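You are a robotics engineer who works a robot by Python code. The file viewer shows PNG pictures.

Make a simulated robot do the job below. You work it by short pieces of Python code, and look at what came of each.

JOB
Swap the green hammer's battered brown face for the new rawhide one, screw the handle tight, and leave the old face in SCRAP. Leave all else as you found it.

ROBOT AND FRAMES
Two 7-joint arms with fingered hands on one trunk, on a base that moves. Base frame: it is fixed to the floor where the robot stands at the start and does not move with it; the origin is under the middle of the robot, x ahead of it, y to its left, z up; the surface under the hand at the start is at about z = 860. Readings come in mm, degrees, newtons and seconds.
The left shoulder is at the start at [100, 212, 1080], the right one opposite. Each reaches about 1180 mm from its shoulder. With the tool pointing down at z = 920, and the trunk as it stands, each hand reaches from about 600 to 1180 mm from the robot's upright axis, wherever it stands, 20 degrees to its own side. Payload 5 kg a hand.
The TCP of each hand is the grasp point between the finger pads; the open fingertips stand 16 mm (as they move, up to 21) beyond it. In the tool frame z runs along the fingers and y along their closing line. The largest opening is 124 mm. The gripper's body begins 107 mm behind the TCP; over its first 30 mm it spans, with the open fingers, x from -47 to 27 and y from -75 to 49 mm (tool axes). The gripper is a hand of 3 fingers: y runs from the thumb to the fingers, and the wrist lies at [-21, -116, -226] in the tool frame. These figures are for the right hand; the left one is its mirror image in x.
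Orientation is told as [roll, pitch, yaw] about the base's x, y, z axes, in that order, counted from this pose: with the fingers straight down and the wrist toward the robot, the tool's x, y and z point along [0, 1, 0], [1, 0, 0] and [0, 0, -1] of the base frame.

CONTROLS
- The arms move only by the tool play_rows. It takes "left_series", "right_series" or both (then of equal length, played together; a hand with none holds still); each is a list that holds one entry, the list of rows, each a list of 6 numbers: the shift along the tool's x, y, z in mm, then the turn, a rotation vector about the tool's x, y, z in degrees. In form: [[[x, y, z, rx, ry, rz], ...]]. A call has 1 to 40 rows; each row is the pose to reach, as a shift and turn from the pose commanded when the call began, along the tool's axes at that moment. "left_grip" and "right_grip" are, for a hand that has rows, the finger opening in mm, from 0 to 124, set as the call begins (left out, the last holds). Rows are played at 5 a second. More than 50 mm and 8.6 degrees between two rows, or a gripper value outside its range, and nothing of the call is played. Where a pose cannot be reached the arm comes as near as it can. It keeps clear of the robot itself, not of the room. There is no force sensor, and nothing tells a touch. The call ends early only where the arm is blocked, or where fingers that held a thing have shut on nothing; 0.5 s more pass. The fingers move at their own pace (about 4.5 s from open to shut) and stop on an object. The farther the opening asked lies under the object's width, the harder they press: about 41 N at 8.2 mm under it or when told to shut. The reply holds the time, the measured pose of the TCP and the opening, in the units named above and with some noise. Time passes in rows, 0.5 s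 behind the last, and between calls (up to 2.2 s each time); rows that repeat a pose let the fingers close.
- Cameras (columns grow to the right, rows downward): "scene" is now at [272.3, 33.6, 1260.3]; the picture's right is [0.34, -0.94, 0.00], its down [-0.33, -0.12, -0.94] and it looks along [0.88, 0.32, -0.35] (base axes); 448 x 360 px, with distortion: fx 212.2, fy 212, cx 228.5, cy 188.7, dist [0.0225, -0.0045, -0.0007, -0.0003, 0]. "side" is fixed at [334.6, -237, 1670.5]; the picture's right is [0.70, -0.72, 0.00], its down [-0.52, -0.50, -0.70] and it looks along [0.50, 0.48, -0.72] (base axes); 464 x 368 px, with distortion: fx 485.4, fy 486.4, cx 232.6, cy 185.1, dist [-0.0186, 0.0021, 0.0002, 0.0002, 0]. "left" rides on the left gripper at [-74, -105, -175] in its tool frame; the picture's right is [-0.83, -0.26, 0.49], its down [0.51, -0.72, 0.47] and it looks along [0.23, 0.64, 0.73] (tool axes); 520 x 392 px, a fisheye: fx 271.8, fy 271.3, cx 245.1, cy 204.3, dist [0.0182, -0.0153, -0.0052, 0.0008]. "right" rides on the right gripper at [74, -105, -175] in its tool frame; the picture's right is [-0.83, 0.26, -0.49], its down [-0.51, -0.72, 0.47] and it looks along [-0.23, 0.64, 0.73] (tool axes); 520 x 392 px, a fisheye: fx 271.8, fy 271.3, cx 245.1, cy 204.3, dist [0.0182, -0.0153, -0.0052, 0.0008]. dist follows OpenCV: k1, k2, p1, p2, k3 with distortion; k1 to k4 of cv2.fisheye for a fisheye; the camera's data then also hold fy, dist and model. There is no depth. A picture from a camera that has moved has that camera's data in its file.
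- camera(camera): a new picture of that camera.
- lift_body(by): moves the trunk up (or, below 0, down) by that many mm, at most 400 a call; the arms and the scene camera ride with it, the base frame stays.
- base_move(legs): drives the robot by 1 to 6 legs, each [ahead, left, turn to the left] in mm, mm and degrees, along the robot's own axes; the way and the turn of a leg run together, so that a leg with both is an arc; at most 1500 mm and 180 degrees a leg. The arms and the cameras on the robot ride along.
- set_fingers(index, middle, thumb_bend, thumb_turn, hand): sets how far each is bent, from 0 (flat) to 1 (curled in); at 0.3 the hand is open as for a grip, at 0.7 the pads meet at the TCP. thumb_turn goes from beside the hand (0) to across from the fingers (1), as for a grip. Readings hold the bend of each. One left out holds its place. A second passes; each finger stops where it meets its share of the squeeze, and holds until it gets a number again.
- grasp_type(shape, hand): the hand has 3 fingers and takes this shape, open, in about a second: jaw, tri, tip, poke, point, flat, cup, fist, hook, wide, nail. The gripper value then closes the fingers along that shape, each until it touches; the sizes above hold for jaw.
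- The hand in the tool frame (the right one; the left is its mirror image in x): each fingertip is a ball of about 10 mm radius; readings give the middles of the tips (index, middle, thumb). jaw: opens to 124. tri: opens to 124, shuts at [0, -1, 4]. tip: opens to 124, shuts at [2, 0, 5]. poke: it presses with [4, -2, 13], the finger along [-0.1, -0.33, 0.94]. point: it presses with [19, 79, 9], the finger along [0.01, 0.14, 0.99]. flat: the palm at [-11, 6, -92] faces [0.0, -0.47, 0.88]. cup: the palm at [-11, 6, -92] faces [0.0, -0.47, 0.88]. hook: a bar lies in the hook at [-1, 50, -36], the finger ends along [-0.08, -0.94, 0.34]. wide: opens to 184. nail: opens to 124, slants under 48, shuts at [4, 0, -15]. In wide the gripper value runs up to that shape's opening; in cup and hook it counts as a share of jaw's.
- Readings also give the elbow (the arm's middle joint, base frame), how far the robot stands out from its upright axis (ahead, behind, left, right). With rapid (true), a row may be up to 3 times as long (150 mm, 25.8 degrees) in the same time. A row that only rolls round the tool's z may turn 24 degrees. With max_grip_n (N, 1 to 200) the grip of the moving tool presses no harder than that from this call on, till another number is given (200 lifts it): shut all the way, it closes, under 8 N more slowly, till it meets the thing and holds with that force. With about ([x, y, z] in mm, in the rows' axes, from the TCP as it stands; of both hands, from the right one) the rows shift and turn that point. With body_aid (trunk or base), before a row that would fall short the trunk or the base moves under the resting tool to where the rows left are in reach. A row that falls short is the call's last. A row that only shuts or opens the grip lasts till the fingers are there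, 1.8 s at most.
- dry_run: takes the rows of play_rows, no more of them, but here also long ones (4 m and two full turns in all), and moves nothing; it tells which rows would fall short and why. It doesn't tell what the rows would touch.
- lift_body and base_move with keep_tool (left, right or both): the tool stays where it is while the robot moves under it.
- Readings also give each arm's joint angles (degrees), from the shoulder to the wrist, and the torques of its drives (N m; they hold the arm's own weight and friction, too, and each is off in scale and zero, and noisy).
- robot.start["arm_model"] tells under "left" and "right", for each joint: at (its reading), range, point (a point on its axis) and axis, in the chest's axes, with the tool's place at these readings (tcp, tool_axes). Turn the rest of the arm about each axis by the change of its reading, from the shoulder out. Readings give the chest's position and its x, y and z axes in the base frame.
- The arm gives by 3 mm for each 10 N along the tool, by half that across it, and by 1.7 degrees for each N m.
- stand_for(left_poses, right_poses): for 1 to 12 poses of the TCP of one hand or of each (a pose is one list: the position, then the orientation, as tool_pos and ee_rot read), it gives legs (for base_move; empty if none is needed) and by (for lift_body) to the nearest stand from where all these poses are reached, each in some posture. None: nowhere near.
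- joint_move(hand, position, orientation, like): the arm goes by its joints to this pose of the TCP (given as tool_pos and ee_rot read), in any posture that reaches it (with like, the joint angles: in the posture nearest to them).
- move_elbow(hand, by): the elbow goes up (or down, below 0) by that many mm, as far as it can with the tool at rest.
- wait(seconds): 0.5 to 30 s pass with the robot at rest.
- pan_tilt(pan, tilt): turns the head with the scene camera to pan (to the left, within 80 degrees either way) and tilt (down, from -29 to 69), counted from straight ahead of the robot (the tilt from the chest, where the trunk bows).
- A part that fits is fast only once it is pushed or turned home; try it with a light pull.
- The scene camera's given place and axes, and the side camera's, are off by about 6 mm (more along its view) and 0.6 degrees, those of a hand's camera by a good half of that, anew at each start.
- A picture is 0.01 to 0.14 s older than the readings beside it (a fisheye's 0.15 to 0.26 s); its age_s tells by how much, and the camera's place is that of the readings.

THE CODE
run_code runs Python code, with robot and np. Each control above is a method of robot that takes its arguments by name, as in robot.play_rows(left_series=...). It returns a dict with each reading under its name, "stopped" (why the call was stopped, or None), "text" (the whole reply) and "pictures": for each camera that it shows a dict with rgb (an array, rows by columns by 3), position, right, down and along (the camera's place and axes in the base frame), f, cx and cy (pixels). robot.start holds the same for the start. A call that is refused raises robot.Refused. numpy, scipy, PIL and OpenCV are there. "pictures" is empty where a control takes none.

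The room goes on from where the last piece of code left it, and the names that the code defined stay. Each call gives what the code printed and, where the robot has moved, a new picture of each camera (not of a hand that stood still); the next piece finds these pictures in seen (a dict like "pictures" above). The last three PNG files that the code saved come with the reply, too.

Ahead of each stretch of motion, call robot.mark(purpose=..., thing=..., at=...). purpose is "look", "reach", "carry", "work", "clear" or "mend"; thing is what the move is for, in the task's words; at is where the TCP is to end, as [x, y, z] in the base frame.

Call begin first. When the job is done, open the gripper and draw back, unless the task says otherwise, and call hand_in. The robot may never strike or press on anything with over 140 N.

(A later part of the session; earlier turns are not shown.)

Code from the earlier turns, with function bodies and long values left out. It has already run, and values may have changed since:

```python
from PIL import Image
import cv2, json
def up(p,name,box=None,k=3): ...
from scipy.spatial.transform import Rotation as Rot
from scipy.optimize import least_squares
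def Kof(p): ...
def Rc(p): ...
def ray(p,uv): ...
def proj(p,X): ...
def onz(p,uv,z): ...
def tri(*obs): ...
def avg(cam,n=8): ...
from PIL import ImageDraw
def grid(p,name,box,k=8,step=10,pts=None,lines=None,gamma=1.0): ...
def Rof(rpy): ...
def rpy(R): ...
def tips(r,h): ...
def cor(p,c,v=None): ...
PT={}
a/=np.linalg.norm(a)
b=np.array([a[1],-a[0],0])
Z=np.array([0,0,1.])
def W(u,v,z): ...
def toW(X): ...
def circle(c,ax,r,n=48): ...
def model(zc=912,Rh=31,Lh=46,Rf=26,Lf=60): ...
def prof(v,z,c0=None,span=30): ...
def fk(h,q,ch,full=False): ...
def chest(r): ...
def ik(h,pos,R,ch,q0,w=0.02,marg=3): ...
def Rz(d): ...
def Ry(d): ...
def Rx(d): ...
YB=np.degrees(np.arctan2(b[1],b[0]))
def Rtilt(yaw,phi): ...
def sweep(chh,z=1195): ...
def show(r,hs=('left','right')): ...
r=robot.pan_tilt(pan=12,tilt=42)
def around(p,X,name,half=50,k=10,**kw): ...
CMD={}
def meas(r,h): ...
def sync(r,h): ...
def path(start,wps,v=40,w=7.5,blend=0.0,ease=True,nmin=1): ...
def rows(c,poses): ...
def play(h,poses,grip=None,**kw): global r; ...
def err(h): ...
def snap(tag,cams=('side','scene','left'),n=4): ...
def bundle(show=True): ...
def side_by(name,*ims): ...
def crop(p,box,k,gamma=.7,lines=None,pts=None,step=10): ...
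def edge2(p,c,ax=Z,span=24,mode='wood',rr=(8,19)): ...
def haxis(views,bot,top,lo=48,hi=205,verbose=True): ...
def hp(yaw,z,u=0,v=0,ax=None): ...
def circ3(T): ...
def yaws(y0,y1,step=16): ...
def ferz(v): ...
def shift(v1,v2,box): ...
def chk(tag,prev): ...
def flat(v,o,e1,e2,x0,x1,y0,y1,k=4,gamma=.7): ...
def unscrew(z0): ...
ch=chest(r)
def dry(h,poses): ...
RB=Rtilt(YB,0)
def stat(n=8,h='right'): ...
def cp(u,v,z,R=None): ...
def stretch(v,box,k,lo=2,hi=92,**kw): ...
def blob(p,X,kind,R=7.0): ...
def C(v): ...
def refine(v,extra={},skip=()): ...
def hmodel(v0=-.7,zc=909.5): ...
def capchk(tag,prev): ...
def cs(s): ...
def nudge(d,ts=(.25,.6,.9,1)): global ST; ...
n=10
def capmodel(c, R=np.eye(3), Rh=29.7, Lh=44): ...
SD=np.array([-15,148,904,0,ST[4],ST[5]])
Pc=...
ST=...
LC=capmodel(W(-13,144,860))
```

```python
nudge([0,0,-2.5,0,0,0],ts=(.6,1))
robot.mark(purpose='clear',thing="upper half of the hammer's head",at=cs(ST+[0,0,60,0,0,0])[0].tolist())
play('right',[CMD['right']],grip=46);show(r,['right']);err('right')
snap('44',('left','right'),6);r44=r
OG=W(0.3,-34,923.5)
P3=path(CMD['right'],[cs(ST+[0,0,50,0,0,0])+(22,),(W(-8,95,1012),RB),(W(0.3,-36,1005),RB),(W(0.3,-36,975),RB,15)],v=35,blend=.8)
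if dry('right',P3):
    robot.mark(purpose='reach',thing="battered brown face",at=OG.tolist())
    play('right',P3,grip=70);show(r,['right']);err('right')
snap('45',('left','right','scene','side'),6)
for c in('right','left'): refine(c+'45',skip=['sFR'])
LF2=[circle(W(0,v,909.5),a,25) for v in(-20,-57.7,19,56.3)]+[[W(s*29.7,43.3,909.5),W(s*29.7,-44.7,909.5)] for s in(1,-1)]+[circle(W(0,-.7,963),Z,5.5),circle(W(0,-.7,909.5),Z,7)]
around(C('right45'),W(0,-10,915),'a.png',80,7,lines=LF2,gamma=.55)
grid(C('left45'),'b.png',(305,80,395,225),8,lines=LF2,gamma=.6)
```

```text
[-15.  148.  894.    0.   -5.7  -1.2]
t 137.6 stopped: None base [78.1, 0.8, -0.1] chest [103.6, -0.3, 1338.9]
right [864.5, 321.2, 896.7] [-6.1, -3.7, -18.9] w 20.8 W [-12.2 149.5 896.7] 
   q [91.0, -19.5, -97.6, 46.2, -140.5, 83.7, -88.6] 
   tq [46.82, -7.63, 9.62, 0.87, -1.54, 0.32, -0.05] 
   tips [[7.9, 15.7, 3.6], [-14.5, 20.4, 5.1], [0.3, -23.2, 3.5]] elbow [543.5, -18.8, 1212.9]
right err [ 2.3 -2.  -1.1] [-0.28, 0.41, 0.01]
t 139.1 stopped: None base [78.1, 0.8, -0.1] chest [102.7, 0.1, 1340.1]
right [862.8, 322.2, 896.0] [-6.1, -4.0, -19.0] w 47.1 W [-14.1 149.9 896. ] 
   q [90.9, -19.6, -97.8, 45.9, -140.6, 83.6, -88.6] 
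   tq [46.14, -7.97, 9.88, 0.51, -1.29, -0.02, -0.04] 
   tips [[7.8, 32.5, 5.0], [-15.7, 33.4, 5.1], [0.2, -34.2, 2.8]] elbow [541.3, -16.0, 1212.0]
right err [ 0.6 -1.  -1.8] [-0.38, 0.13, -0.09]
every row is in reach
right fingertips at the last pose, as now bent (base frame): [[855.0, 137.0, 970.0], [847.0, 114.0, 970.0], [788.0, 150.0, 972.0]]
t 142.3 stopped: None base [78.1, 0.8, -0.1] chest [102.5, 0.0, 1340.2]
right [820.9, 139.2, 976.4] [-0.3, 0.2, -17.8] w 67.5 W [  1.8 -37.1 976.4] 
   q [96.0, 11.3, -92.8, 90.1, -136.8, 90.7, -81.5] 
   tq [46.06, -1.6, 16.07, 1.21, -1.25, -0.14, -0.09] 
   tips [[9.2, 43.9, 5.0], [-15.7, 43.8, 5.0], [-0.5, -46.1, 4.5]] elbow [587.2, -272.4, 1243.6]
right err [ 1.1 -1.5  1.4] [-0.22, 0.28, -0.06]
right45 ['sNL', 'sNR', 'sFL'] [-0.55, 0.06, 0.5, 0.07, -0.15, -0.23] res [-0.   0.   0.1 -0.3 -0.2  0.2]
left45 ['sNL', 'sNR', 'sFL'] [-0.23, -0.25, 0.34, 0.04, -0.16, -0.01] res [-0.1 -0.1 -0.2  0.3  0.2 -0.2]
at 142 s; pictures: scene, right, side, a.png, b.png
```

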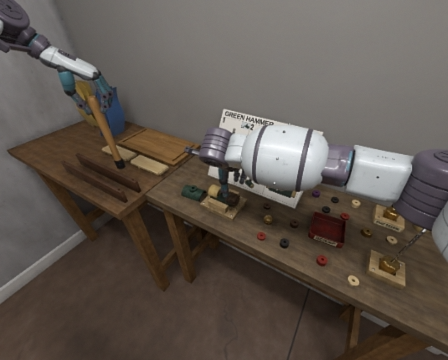

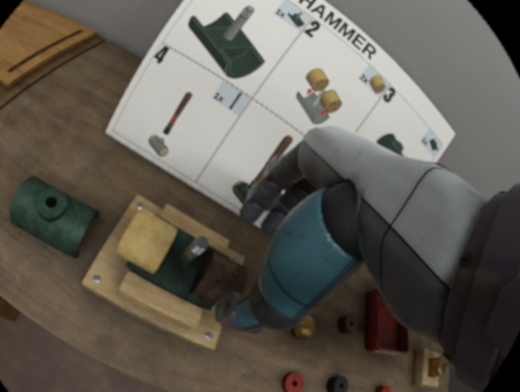

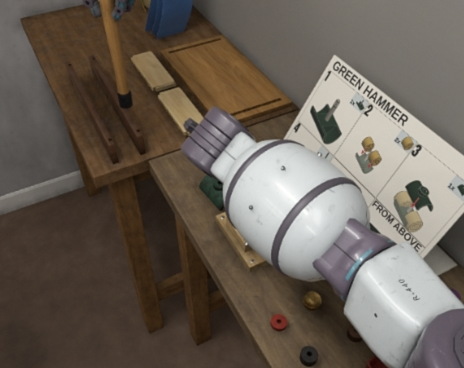

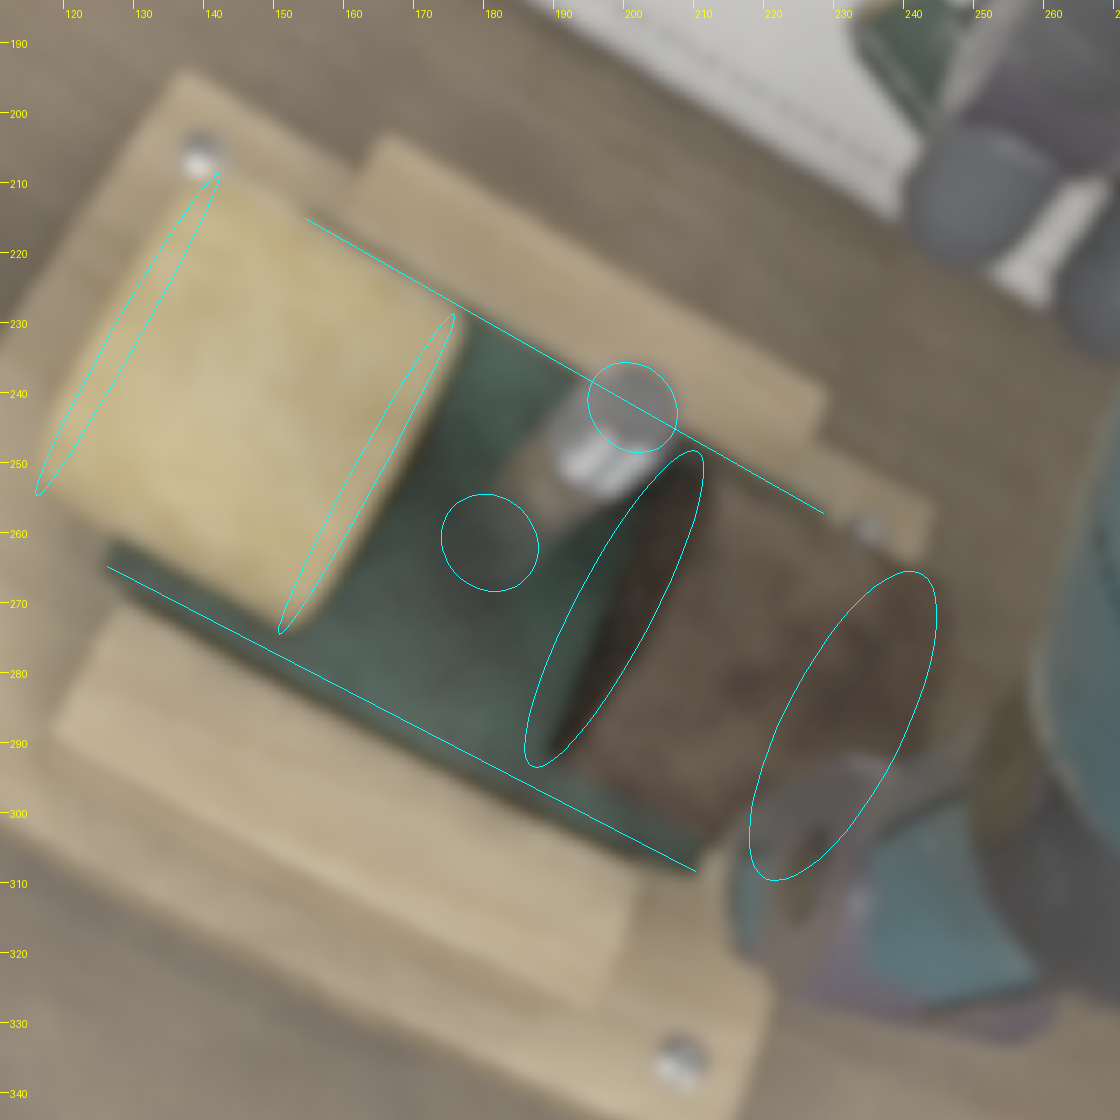

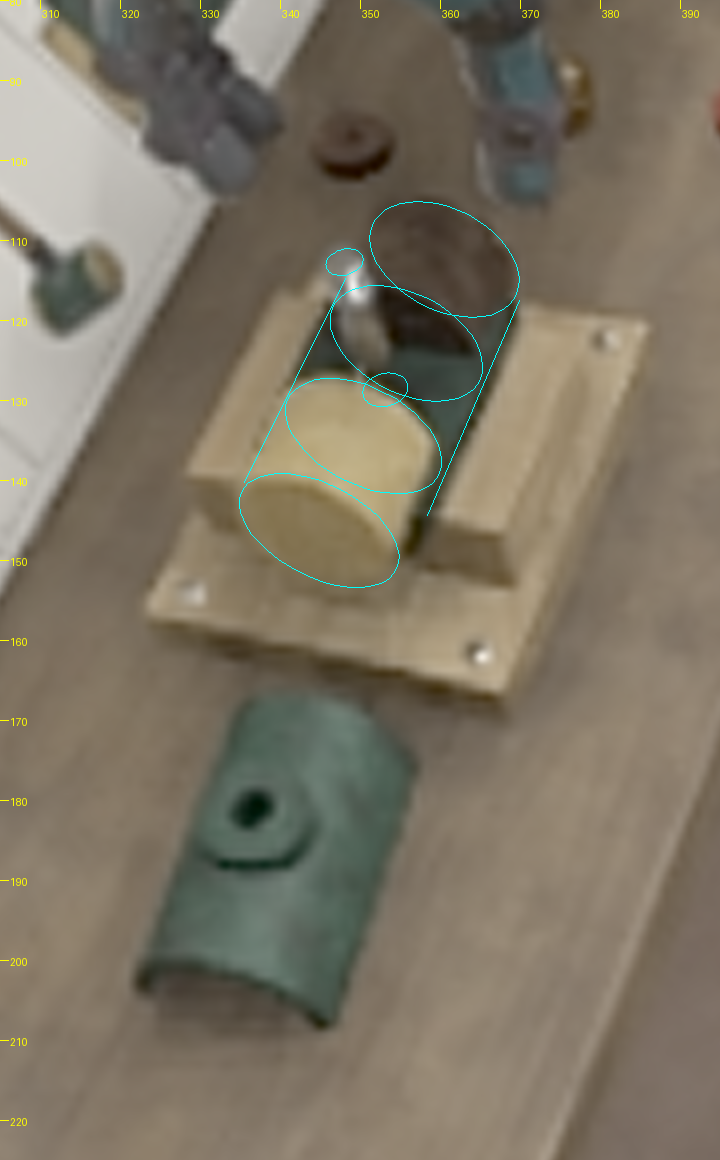

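```python
OG=W(0,-33.5,924.3)
play('right',path(CMD['right'],[(OG+Z*12,RB,16),(OG,RB,7)]),grip=62);show(r,['right']);err('right');print(toW(tips(r,'right')))
play('right',[CMD['right']],grip=34,max_grip_n=14);show(r,['right']);err('right');print(toW(tips(r,'right')))
snap('46',('right',),4)
robot.mark(purpose='carry',thing="battered brown face to SCRAP",at=W(66,-382,903).tolist())
play('right',[(OG+Z*d,RB) for d in(0,.5,2,5,9,12)]);show(r,['right']);err('right')
snap('47',('left','right'),6)
for c in('right','left'): refine(c+'47',skip=['sFR'])
side_by('a.png',*[crop(C(v),(140,170,290,330),4.6,gamma=.5,lines=LF2) for v in('right46','right47')])
side_by('b.png',*[crop(C(v),(324,85,378,162),12,gamma=.5,lines=LF2) for v in('left45','left47')])
```

```text
t 144.0 stopped: None base [78.1, 0.8, -0.1] chest [102.7, 0.1, 1340.2]
right [820.8, 140.8, 923.9] [-0.3, 0.2, -17.8] w 62.1 W [  1.2 -35.6 923.9] 
   q [93.2, 10.4, -95.3, 87.6, -139.4, 87.5, -80.2] 
   tq [46.09, -1.73, 15.76, 2.22, -1.38, -0.1, 0.0] 
   tips [[9.4, 40.6, 4.3], [-17.1, 40.6, 5.1], [-0.4, -42.1, 4.1]] elbow [587.1, -266.6, 1220.9]
right err [ 0.5 -2.4 -0.4] [-0.22, 0.28, -0.06]
[[ 41.8 -26.3 919.4]
 [ 41.8 -52.8 918.7]
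 [-40.9 -36.  919.9]]
t 145.4 stopped: None base [78.1, 0.8, -0.1] chest [102.6, 0.1, 1340.2]
right [821.1, 141.0, 924.3] [-0.2, 0.1, -17.8] w 41.9 W [  1.4 -35.4 924.3] 
   q [93.2, 10.5, -95.3, 87.6, -139.5, 87.5, -80.2] 
   tq [44.95, -2.12, 14.8, 2.05, -0.78, 0.04, -0.12] 
   tips [[8.9, 29.3, 5.0], [-15.7, 30.6, 5.1], [-0.2, -34.0, 2.9]] elbow [587.1, -266.6, 1220.9]
right err [ 0.8 -2.2  0. ] [-0.16, 0.16, -0.06]
[[ 30.7 -26.5 919.2]
 [ 32.  -51.1 919.2]
 [-32.6 -35.5 921.5]]
t 147.1 stopped: None base [78.1, 0.8, -0.1] chest [103.1, 0.0, 1340.1]
right [821.2, 142.1, 936.1] [-0.3, 0.2, -17.8] w 41.2 W [  1.2 -34.3 936.1] 
   q [93.9, 10.6, -94.9, 88.1, -138.8, 88.2, -80.4] 
   tq [47.5, -2.87, 16.57, 1.43, -1.29, 0.02, -0.05] 
   tips [[8.9, 29.3, 5.0], [-15.7, 30.6, 5.1], [-0.9, -32.4, 2.7]] elbow [585.7, -264.7, 1227.2]
right err [ 0.9 -1.1 -0.2] [-0.22, 0.28, -0.06]
right47 ['sNL', 'sNR', 'sFL'] [-0.48, 0.11, 0.91, -0.09, 0.0, -0.08] res [-0.6 -0.   0.1 -0.5  0.4  0.6]
left47 ['sNL', 'sNR', 'sFL'] [-0.24, -0.24, 0.13, 0.07, -0.12, -0.05] res [-0.  -0.  -0.1  0.1  0.  -0.1]
at 147 s; pictures: scene, right, side, a.png, b.png
```

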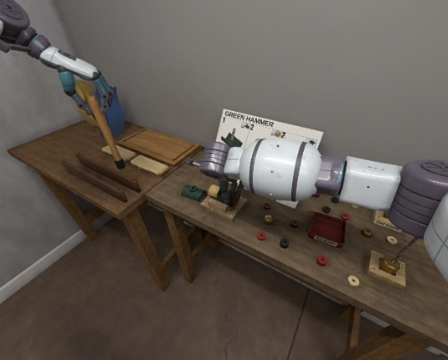

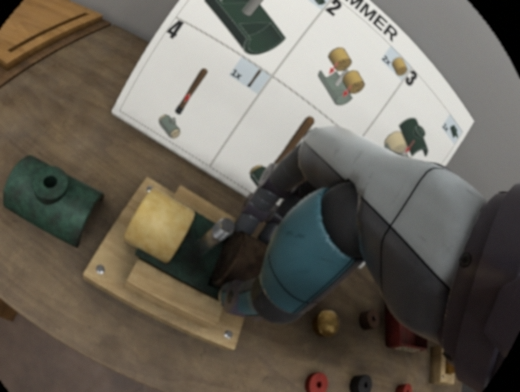

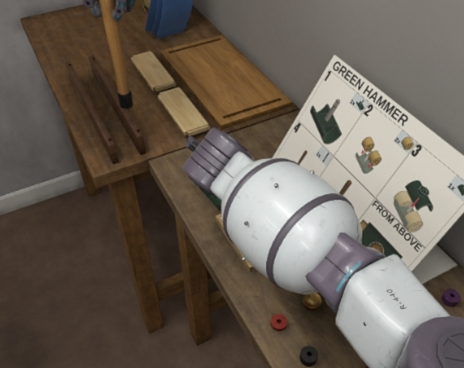

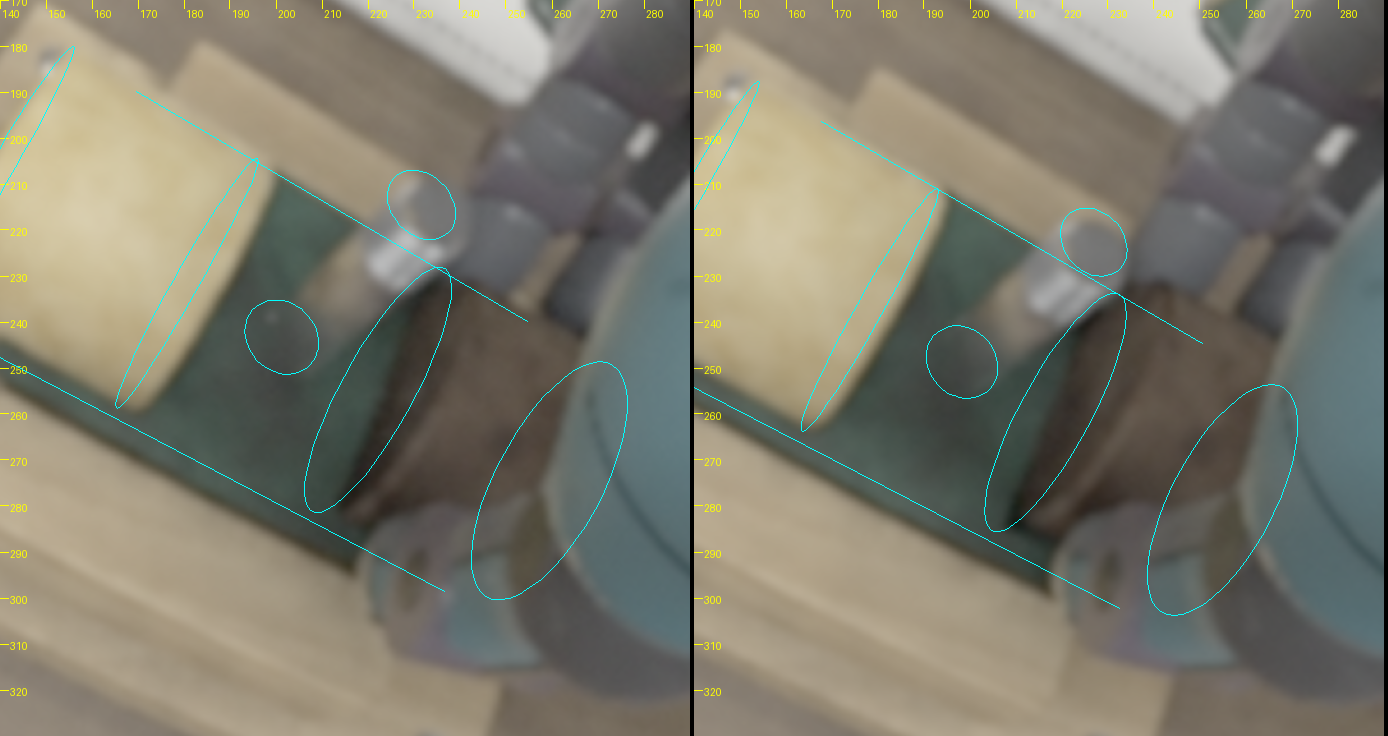

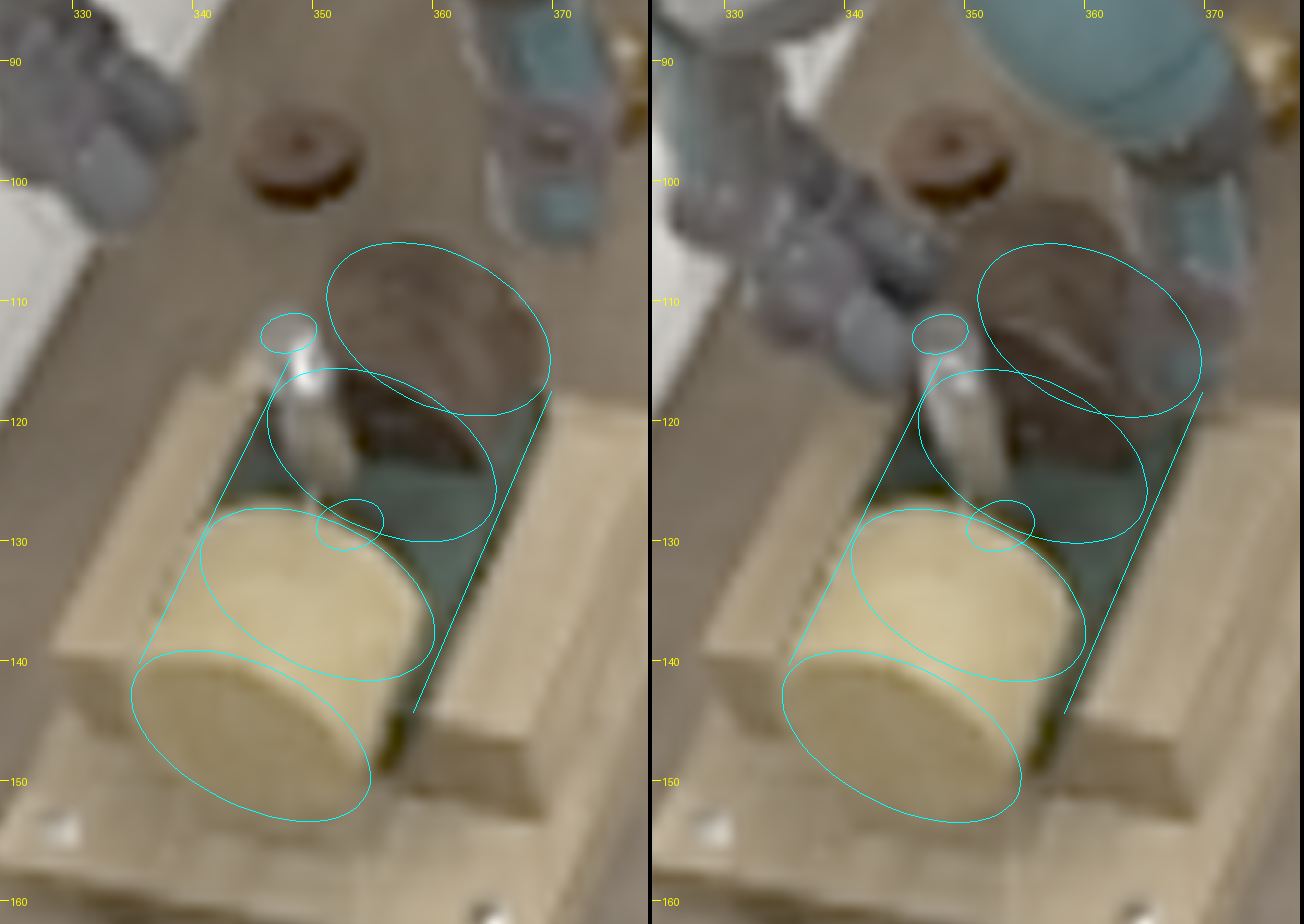

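```python
X=tri((C('s1'),(262.5,118.7)),(C('s2'),(245.4,180.3)),(C('left9'),(419.5,19)));print('pattern top ball',toW(X[0]),X[1]);PAT=X[0]
def top(v,u0,u1,v0,v1,z,k=2.5,gamma=.7):
    im=flat(v,W(u1,v1,z),-a,-b,0,v1-v0,0,u1-u0,k,gamma);im=Image.fromarray(im);d=ImageDraw.Draw(im)
    st=20 if k>=2 else 50
    for x in range(int(np.ceil(v0/st))*st,v1,st): d.line([((v1-x)*k,0),((v1-x)*k,7)],fill='yellow');d.text(((v1-x)*k+1,7),str(x),fill='yellow')
    for y in range(int(np.ceil(u0/st))*st,u1,st): d.line([(0,(u1-y)*k),(7,(u1-y)*k)],fill='yellow');d.text((9,(u1-y)*k-5),str(y),fill='yellow')
    return np.array(im)
refine('left15');refine('left9')
side_by('a.png',top('r0',-10,150,-470,-300,889,4),top('left15',-10,150,-470,-300,889,4))
side_by('b.png',top('left9',130,360,-790,-480,860,2.2),top('s2',130,360,-790,-480,860,2.2))
Fxy=np.array([873,-543,0.]);print(toW(Fxy))
LF=[circle(Fxy+Z*z,Z,25) for z in (860,899)]
def cropat(v,X,half,k,**kw):
    p=C(v);u=proj(p,X);return crop(p,(int(u[0]-half),int(u[1]-half),int(u[0]+half),int(u[1]+half)),k,**kw)
side_by('c.png',*[cropat(v,Fxy+Z*880,22,10,lines=LF) for v in('left9','left15','s3')])
```

```text
pattern top ball [ 239.  -566.4 1073.6] [2.1, 0.8, 1.6]
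left15 ['sNL', 'sNR', 'sFL', 'sFR'] [-0.27, 0.42, 0.02, -0.08, -0.06, 0.09] res [-0.  -0.1 -0.1  0.3  0.1  0.1 -0.1 -0.2]
left9 ['sNL', 'sNR', 'sFL', 'sFR'] [-0.39, -0.42, -0.34, 0.16, -0.04, 0.13] res [-0.   0.2  0.   0.3 -0.2 -0.3  0.1 -0.3]
[ 259.3 -671.     0. ]
at 147 s; pictures: a.png, b.png, c.png
```

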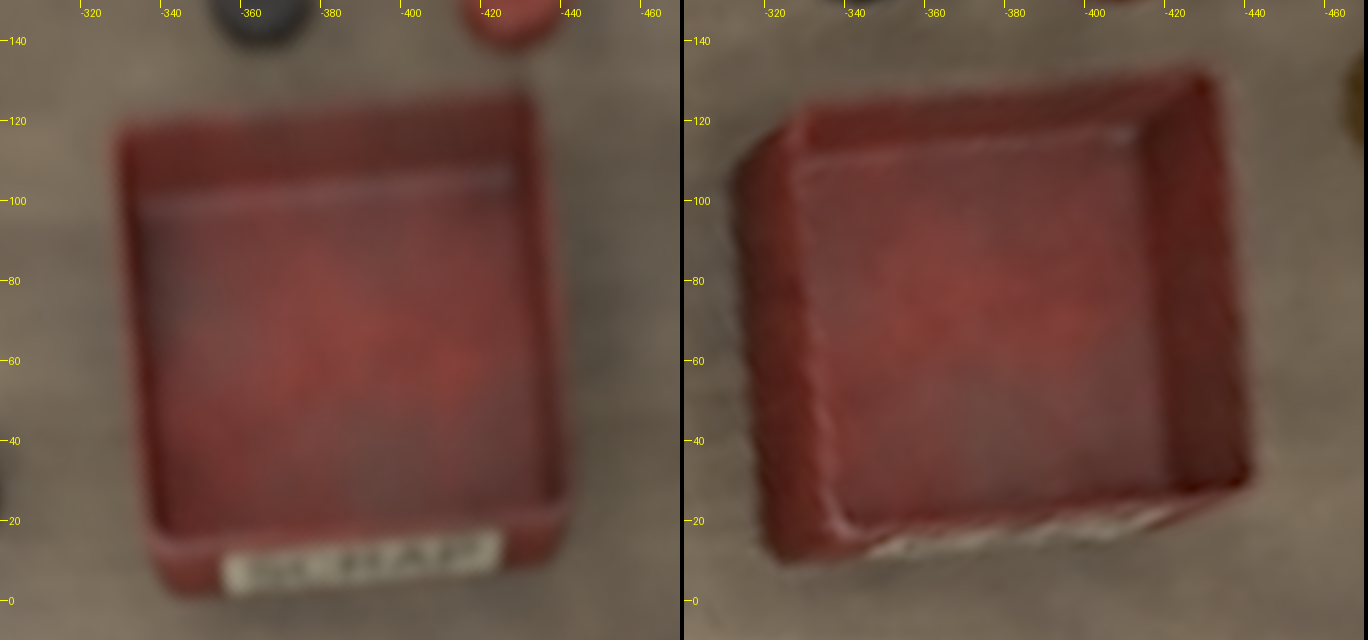

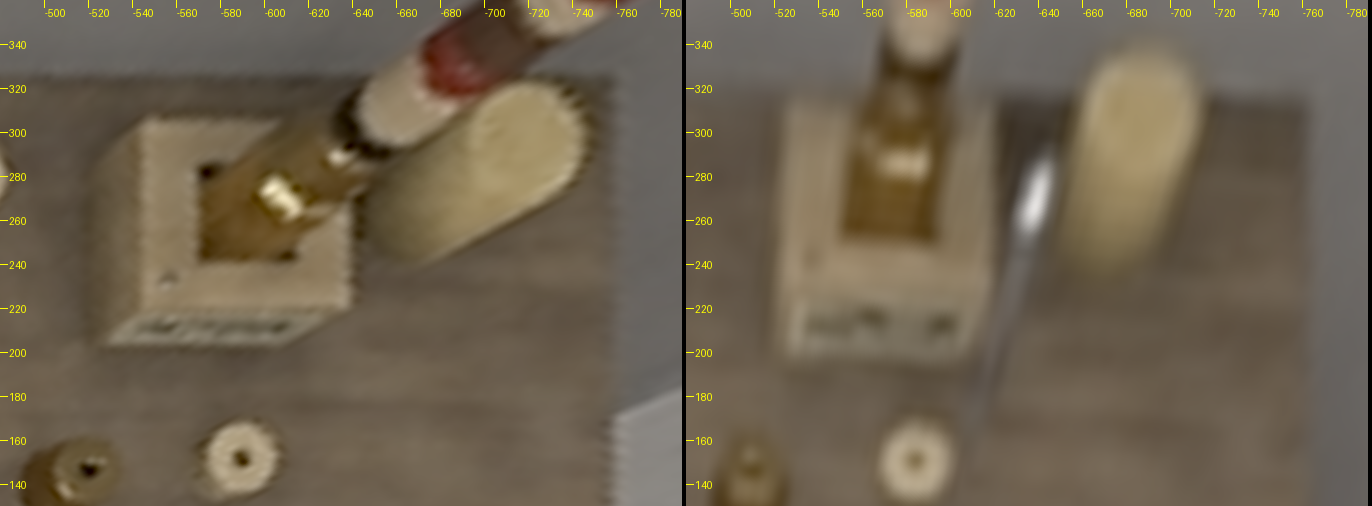

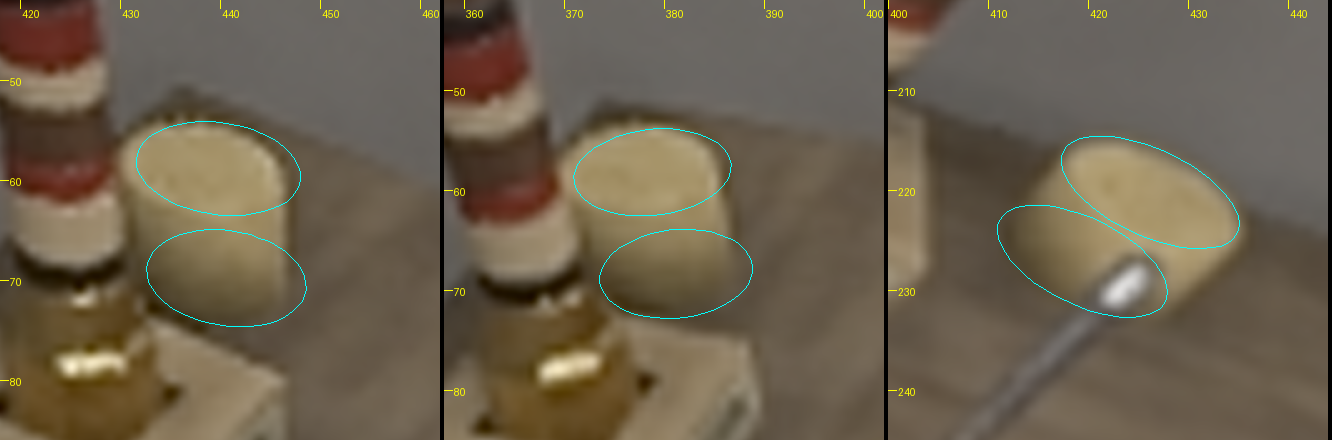

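```python
ROD=PT['rodtop']
def segd(p,top_,zlo=860):
    q=top_.copy();q[2]=np.clip(p[2],zlo,top_[2]);return np.linalg.norm(p-q)
HS=[([74,-105,-175],32),([40,-100,-170],22),([-10,-70,-160],48),([-10,-30,-115],42),([-8,20,-100],38),([-5,45,-70],33),([-4,45,-30],28),([0,-45,-50],28),([-21,-116,-226],68)]
def clearance(h,p,R,q):
    pts=fk(h,q,ch,True)[2];wr,el=pts[5],pts[3];d=(el-wr)/np.linalg.norm(el-wr)
    sp=[(p+R@np.array(c),rr) for c,rr in HS]+[(wr+d*s,rr) for s,rr in((70,75),(125,88),(180,75),(240,52),(300,55),(370,60),(440,75))]
    return dict(rod=min(segd(c,ROD)-rr-4 for c,rr in sp),pat=min(segd(c,PAT)-rr-18 for c,rr in sp),wall=min(322-toW(c)[0]-rr for c,rr in sp),bench=min(c[2]-rr-860 for c,rr in sp))
def sim(h,poses,q=None,every=2):
    q=np.array(r[h+'_joint angles']) if q is None else q
    for i,(p,R) in enumerate(poses):
        q,e=ik(h,p,R,ch,q)
        if i%every==0 or i==len(poses)-1: print(i,toW(p).round(),round(e,1),q.round().astype(int),{k:int(x) for k,x in clearance(h,p,R,q).items()})
    return q
ch=chest(r)
RT=RB@Rx(-5);TG=W(73,-381,904)
P4=path(CMD['right'],[(W(0,-35,965),RB,14),(W(5,-90,985),RB),(W(65,-350,980),RT),(TG+Z*40,RT,22),(TG,RT,10)],v=38,blend=.8)
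sim('right',P4,every=3)
if dry('right',P4):
    play('right',P4);show(r,['right']);err('right')
snap('48',('right','scene'),4)
around(C('right48'),TG,'a.png',100,5,gamma=.6)
```

```text
0 [  0. -34. 937.] 0.0 [  94   11  -95   88 -139   88  -80] {'rod': 119, 'pat': 285, 'wall': 243, 'bench': 79}
3 [  1. -48. 966.] 0.0 [  96   13  -93   92 -138   90  -81] {'rod': 122, 'pat': 283, 'wall': 242, 'bench': 108}
6 [  17. -143.  984.] 0.0 [  97   24  -94  103 -138   90  -81] {'rod': 127, 'pat': 279, 'wall': 227, 'bench': 126}
9 [  42. -249.  982.] 0.0 [  97   37  -95  111 -141   86  -83] {'rod': 135, 'pat': 289, 'wall': 206, 'bench': 126}
12 [  64. -347.  974.] 0.0 [  96   48  -95  116 -145   81  -87] {'rod': 89, 'pat': 202, 'wall': 185, 'bench': 119}
15 [  73. -380.  936.] 0.0 [  93   51  -97  115 -148   76  -87] {'rod': 54, 'pat': 170, 'wall': 177, 'bench': 81}
18 [  73. -381.  909.] 0.0 [  94   51 -102  113 -150   74  -84] {'rod': 40, 'pat': 169, 'wall': 177, 'bench': 54}
20 [  73. -381.  904.] 0.0 [  94   50 -103  113 -150   73  -83] {'rod': 38, 'pat': 169, 'wall': 177, 'bench': 49}
every row is in reach
right fingertips at the last pose, as now bent (base frame): [[815.0, -212.0, 902.0], [808.0, -236.0, 903.0], [753.0, -202.0, 899.0]]
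t 151.6 stopped: None base [78.1, 0.8, -0.1] chest [102.7, 0.1, 1340.3]
right [784.6, -213.0, 905.7] [-0.3, -5.2, -17.7] w 41.1 W [  74.5 -383.6  905.7] 
   q [90.9, 50.8, -98.2, 112.8, -151.1, 74.7, -85.7] 
   tq [37.75, 5.23, 16.29, 2.57, -1.36, -0.24, -0.06] 
   tips [[8.1, 29.1, 4.9], [-14.9, 28.9, 5.0], [-0.9, -32.4, 2.7]] elbow [441.5, -558.0, 1242.0]
right err [ 0.6 -3.   1.7] [-0.35, -0.1, 0.01]
at 152 s; pictures: scene, right, side, a.png
```

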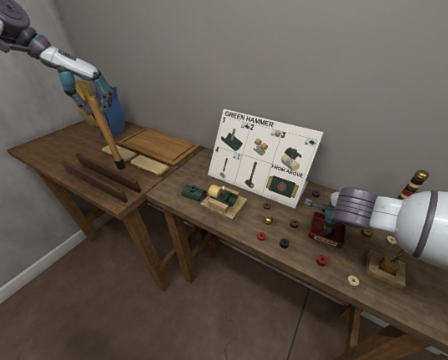

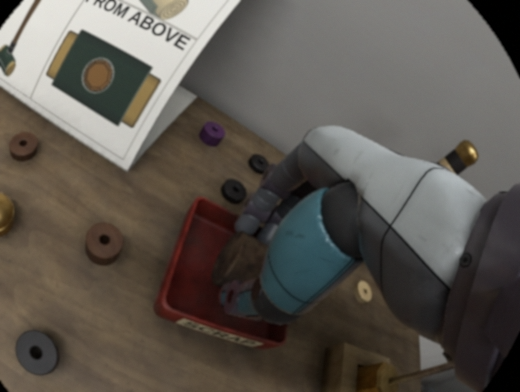

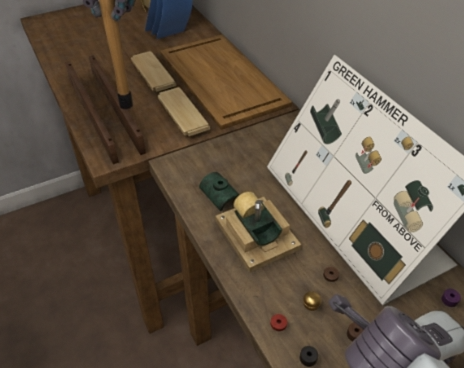

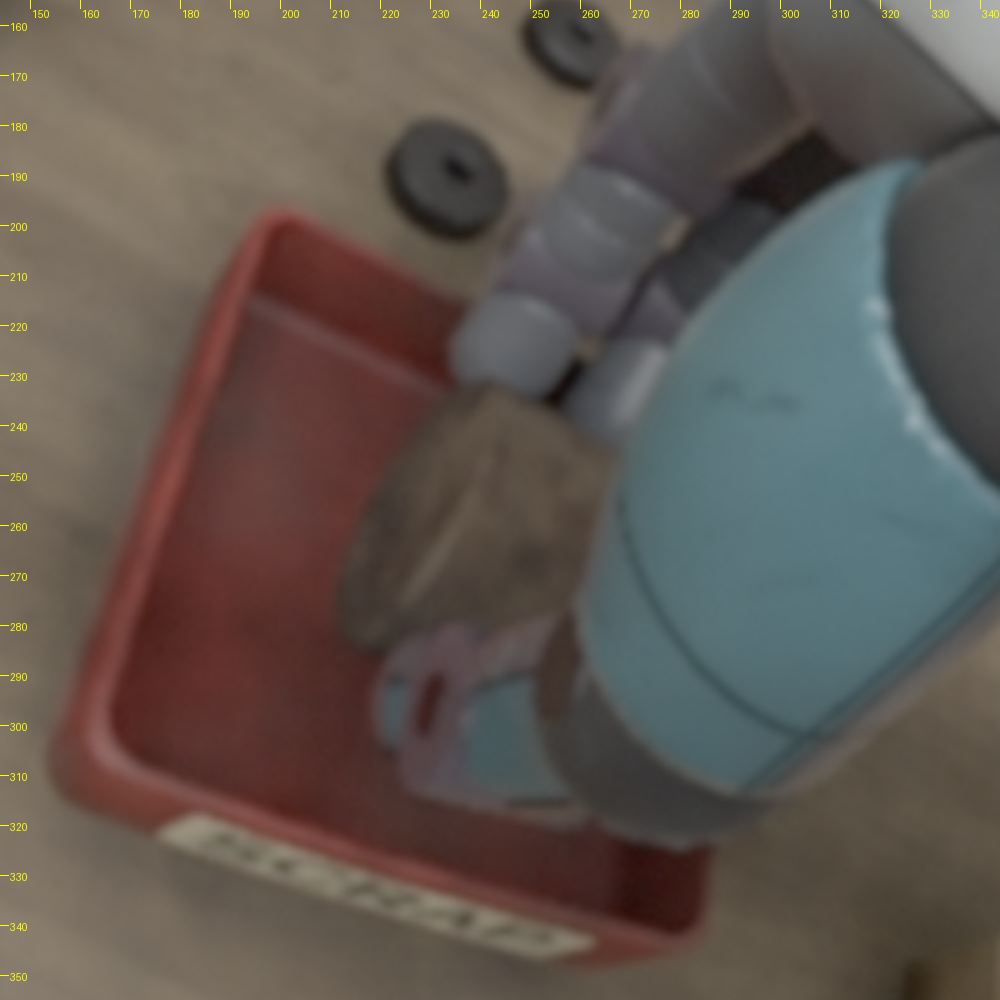

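```python
def scan(p,R,n=7):
    out=[]
    for j3 in np.linspace(-60,-144,n):
        q0=np.array([90,45,j3,90,-150,30,-120.])
        def f(q):
            pp,Rt=fk('right',q,ch);return np.r_[pp-p,300*cv2.Rodrigues(R.T@Rt)[0].ravel(),.5*(q[2]-j3)]
        s=least_squares(f,q0,max_nfev=60);out.append(s.x.round().astype(int).tolist())
    return out
FN=W(261,-671,0)
def gpose(R,phi,inner,nn=11,mid=6.5,Lf=39):
    d=np.array([np.cos(np.radians(phi)),0,np.sin(np.radians(phi))]);n=np.array([-d[2],0,d[0]])
    dm=np.array([-15.7,0,5])@d;loc=d*(dm-mid+Lf)+n*nn+np.array([0,-.8,0])   # inner end's centre in the tool frame
    return (inner-R@loc,R)
for phi in(35,45,55):
    print('phi',phi)
    for yw in(70,90,105): print(' pick',yw,[q[2:] for q in scan(*gpose(Rtilt(YB+yw,phi-90),phi,FN+Z*860),5)])
    print(' place',[q[2:] for q in scan(*gpose(Rot.from_rotvec(np.radians(-7)*a).as_matrix()@Rtilt(YB,phi),phi,W(0,-19.5,914)),5)])
```

```text
phi 35
 pick 70 [[-60, 92, -167, 18, -182], [-81, 92, -182, 17, -161], [-102, 92, -195, 18, -141], [-123, 92, -207, 20, -123], [-144, 92, -217, 25, -104]]
 pick 90 [[-60, 84, -227, -13, -130], [-81, 84, -17, 10, -334], [-102, 84, -161, -10, -185], [-123, 84, -131, -14, -209], [-144, 84, -290, 20, -43]]
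 pick 105 [[-60, 74, -212, -33, -153], [-81, 74, -196, -31, -163], [-102, 74, -180, -30, -174], [-123, 74, -162, -31, -185], [-144, 74, -142, -35, -198]]
 place [[-60, 103, -176, 68, -85], [-81, 103, -171, 66, -66], [-102, 103, -166, 62, -47], [-123, 103, -163, 57, -27], [-144, 103, -163, 51, -1]]
phi 45
 pick 70 [[-60, 90, -131, 20, -210], [-81, 90, -139, 16, -196], [-102, 90, -152, 13, -176], [-123, 90, -177, 11, -145], [-144, 90, -210, 13, -104]]
 pick 90 [[-60, 81, -63, 24, -288], [-81, 81, -408, 19, 63], [-102, 81, -208, -16, -132], [-123, 81, -179, -14, -155], [-144, 81, -143, -17, -183]]
 pick 105 [[-60, 72, -46, 41, -313], [-81, 72, -213, -37, -141], [-102, 72, -198, -35, -150], [-123, 72, -181, -34, -161], [-144, 72, -159, -35, -174]]
 place [[-60, 104, -178, 56, -78], [-81, 104, -177, 56, -57], [-102, 104, -177, 55, -38], [-123, 104, -177, 54, -16], [-144, 104, -177, 53, 10]]
phi 55
 pick 70 [[-60, 85, -106, 27, -228], [-81, 85, -103, 21, -224], [-102, 85, -101, 15, -220], [-123, 85, -100, 9, -214], [-144, 86, -152, 1, -154]]
 pick 90 [[-60, 77, -67, 36, -278], [-81, 77, -55, 31, -284], [-102, 77, -221, -26, -112], [-123, 77, -202, -23, -125], [-144, 77, -172, -22, -146]]
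 pick 105 [[-60, 68, -56, 51, -300], [-81, 68, -223, -46, -126], [-102, 68, -210, -42, -133], [-123, 68, -194, -40, -142], [-144, 68, -173, -40, -154]]
 place [[-60, 103, -182, 45, -69], [-81, 103, -187, 46, -46], [-102, 103, -190, 48, -25], [-123, 103, -191, 52, -4], [-144, 103, -191, 56, 21]]
at 152 s; pictures: none, as the robot has not moved
```

```python
PHI=45
RP=Rtilt(YB+95,PHI-90);GP=gpose(RP,PHI,FN+Z*860)
RPL=Rot.from_rotvec(np.radians(-7)*a).as_matrix()@Rtilt(YB,PHI);GPL=gpose(RPL,PHI,W(0,-19.5,914))
TP=np.array([[8.7,31,5],[-15.7,33,5],[-.3,-34,3]])
print('pick',toW(GP[0]),toW(GP[0]+TP@RP.T));print('place',toW(GPL[0]),toW(GPL[0]+TP@RPL.T))
HS+=[([-4,45,3],26),([0,-45,3],14)]
UP=(W(40,-385,1150),RT)
P5=path(CMD['right'],[(TG+Z*60,RT,25),UP],v=45,blend=.7);qU=sim('right',P5,every=3)
PRE=(W(175,-725,1075),RP)
qP,e=ik('right',*PRE,ch,np.array([100,65,-110,90,0,-15,35.]));print(qP,e)
for t in np.linspace(0,1,11):
    q=qU+(qP-qU)*t;p,R=fk('right',q,ch);print(round(t,1),toW(p).round(),{k:int(x) for k,x in clearance('right',p,R,q).items()})
NEAR=(GP[0]-RP[:,2]*60,RP)
qG=sim('right',path(PRE,[NEAR,GP],v=30),qP,2)
```

```text
pick [ 250.  -671.2  884.9] [[ 244.7 -640.5  875.2]
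 [ 261.7 -637.   892.5]
 [ 255.3 -704.8  883. ]]
place [ -0.5 -44.4 925. ] [[ 29.9 -34.7 931.4]
 [ 34.  -52.  914.5]
 [-34.  -42.5 918.6]]
0 [  73. -381.  906.] 0.0 [  91   51  -98  113 -151   75  -86] {'rod': 37, 'pat': 169, 'wall': 177, 'bench': 21}
3 [  71. -381.  968.] 0.0 [  95   52  -95  116 -146   78  -88] {'rod': 74, 'pat': 170, 'wall': 179, 'bench': 82}
6 [  51. -384. 1087.] 0.0 [ 101   54  -87  122 -136   87  -93] {'rod': 158, 'pat': 185, 'wall': 199, 'bench': 202}
9 [  40. -385. 1150.] 0.0 [ 101   54  -79  124 -131   93  -97] {'rod': 174, 'pat': 203, 'wall': 210, 'bench': 264}
[ 112.    87.7 -105.9   97.5  -52.2   32.7   72.5] 0.020345603447923452
0.0 [  40. -385. 1150.] {'rod': 174, 'pat': 203, 'wall': 210, 'bench': 264}
0.1 [  47. -392. 1131.] {'rod': 156, 'pat': 180, 'wall': 198, 'bench': 237}
0.2 [  58. -403. 1118.] {'rod': 128, 'pat': 148, 'wall': 192, 'bench': 214}
0.3 [  74. -420. 1112.] {'rod': 93, 'pat': 121, 'wall': 193, 'bench': 197}
0.4 [  94. -445. 1108.] {'rod': 64, 'pat': 109, 'wall': 180, 'bench': 185}
0.5 [ 116. -479. 1105.] {'rod': 44, 'pat': 102, 'wall': 159, 'bench': 178}
0.6 [ 137. -520. 1101.] {'rod': 36, 'pat': 84, 'wall': 151, 'bench': 174}
0.7 [ 154. -568. 1096.] {'rod': 40, 'pat': 48, 'wall': 125, 'bench': 174}
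0.8 [ 166. -620. 1089.] {'rod': 58, 'pat': 55, 'wall': 113, 'bench': 177}
0.9 [ 172. -673. 1081.] {'rod': 91, 'pat': 59, 'wall': 115, 'bench': 182}
1.0 [ 175. -725. 1075.] {'rod': 140, 'pat': 85, 'wall': 119, 'bench': 189}
0 [ 176. -724. 1071.] 0.0 [ 112   87 -106   97  -52   32   72] {'rod': 139, 'pat': 83, 'wall': 119, 'bench': 185}
2 [ 186. -708. 1025.] 0.0 [ 108   84 -108   95  -47   27   67] {'rod': 129, 'pat': 65, 'wall': 108, 'bench': 139}
4 [ 197. -691.  974.] 0.0 [ 102   80 -107   92  -40   23   59] {'rod': 126, 'pat': 44, 'wall': 97, 'bench': 88}
6 [ 213. -675.  924.] 0.0 [  94   76 -104   88  -32   20   50] {'rod': 129, 'pat': 24, 'wall': 81, 'bench': 38}
8 [ 247. -671.  888.] 0.0 [  89   70 -101   79  -24   22   41] {'rod': 156, 'pat': 16, 'wall': 48, 'bench': 2}
9 [ 250. -671.  885.] 0.0 [  89   70 -101   79  -24   22   41] {'rod': 158, 'pat': 16, 'wall': 45, 'bench': 0}
at 152 s; pictures: none, as the robot has not moved
```

```python
RP=Rtilt(YB+100,PHI-90);GP=gpose(RP,PHI,FN+Z*860)
UP=(W(30,-410,1205),RT);PRE=(W(165,-735,1175),RP)
robot.mark(purpose='clear',thing="battered brown face in SCRAP",at=UP[0].tolist())
play('right',[(TG-Z*1.5,RT),(TG-Z*2.5,RT)])
play('right',[CMD['right']],grip=56,max_grip_n=200);show(r,['right'])
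P5=path(CMD['right'],[(TG+Z*60,RT,25),UP],v=45,blend=.7)
if dry('right',P5): play('right',P5,grip=70);show(r,['right'])
qU=np.array(r['right_joint angles'])
qP,e=ik('right',*PRE,ch,np.array([112,80,-98,100,-45,30,65.]));print(qP,e)
for t in np.linspace(0,1,11):
    q=qU+(qP-qU)*t;p,R=fk('right',q,ch);print(round(t,1),toW(p).round(),{k:int(x) for k,x in clearance('right',p,R,q).items()})
snap('49',('side','left','scene'),8);refine('left49')
side_by('a.png',crop(C('side49'),(190,160,305,275),9,gamma=.6,lines=LF2))
side_by('b.png',*[crop(C(v),(205,215,340,325),5) for v in('left25','left49')])
```

```text
t 153.7 stopped: None base [78.1, 0.8, -0.1] chest [102.6, 0.1, 1340.3]
right [783.7, -213.5, 902.0] [-0.3, -5.2, -17.7] w 55.5 W [  73.8 -384.4  902. ] 
   q [90.7, 50.8, -98.2, 112.6, -151.3, 74.5, -85.6] 
   tq [37.46, 5.14, 15.67, 2.64, -1.33, -0.13, -0.01] 
   tips [[9.4, 37.5, 4.2], [-15.5, 38.4, 5.4], [0.1, -38.9, 3.4]] elbow [436.9, -559.9, 1238.2]
every row is in reach
right fingertips at the last pose, as now bent (base frame): [[774.0, -228.0, 1204.0], [767.0, -251.0, 1204.0], [698.0, -213.0, 1199.0]]
t 156.3 stopped: None base [78.1, 0.8, -0.1] chest [103.0, 0.1, 1340.1]
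right [734.0, -224.2, 1206.1] [-0.3, -5.2, -17.7] w 67.8 W [  29.7 -409.7 1206.1] 
   q [113.0, 57.8, -85.4, 125.7, -123.4, 92.2, -97.1] 
   tq [34.3, -2.62, 15.52, -3.44, -1.33, -0.38, -0.08] 
   tips [[9.2, 45.0, 5.1], [-16.3, 44.8, 4.4], [0.1, -46.0, 4.0]] elbow [403.6, -599.2, 1368.3]
[114.4  89.4 -96.1  96.6 -53.   46.9  74.7] 0.0009345154079110964
0.0 [  30. -410. 1208.] {'rod': 182, 'pat': 217, 'wall': 220, 'bench': 322}
0.1 [  42. -418. 1196.] {'rod': 161, 'pat': 190, 'wall': 205, 'bench': 302}
0.2 [  57. -430. 1191.] {'rod': 142, 'pat': 167, 'wall': 197, 'bench': 287}
0.3 [  77. -448. 1190.] {'rod': 126, 'pat': 144, 'wall': 196, 'bench': 276}
0.4 [  99. -474. 1191.] {'rod': 110, 'pat': 124, 'wall': 185, 'bench': 268}
0.5 [ 121. -508. 1191.] {'rod': 98, 'pat': 107, 'wall': 164, 'bench': 263}
0.6 [ 141. -550. 1189.] {'rod': 94, 'pat': 95, 'wall': 148, 'bench': 261}
0.7 [ 155. -596. 1185.] {'rod': 100, 'pat': 89, 'wall': 125, 'bench': 263}
0.8 [ 163. -643. 1181.] {'rod': 119, 'pat': 92, 'wall': 116, 'bench': 268}
0.9 [ 166. -690. 1176.] {'rod': 149, 'pat': 107, 'wall': 119, 'bench': 277}
1.0 [ 165. -735. 1175.] {'rod': 191, 'pat': 133, 'wall': 133, 'bench': 289}
left49 ['sNL', 'sNR', 'sFL'] [-0.21, -0.19, 0.06, 0.05, -0.09, -0.1] res [ 0.  -0.  -0.1 -0.1  0.   0.1]
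at 156 s; pictures: scene, right, side, a.png, b.png
```

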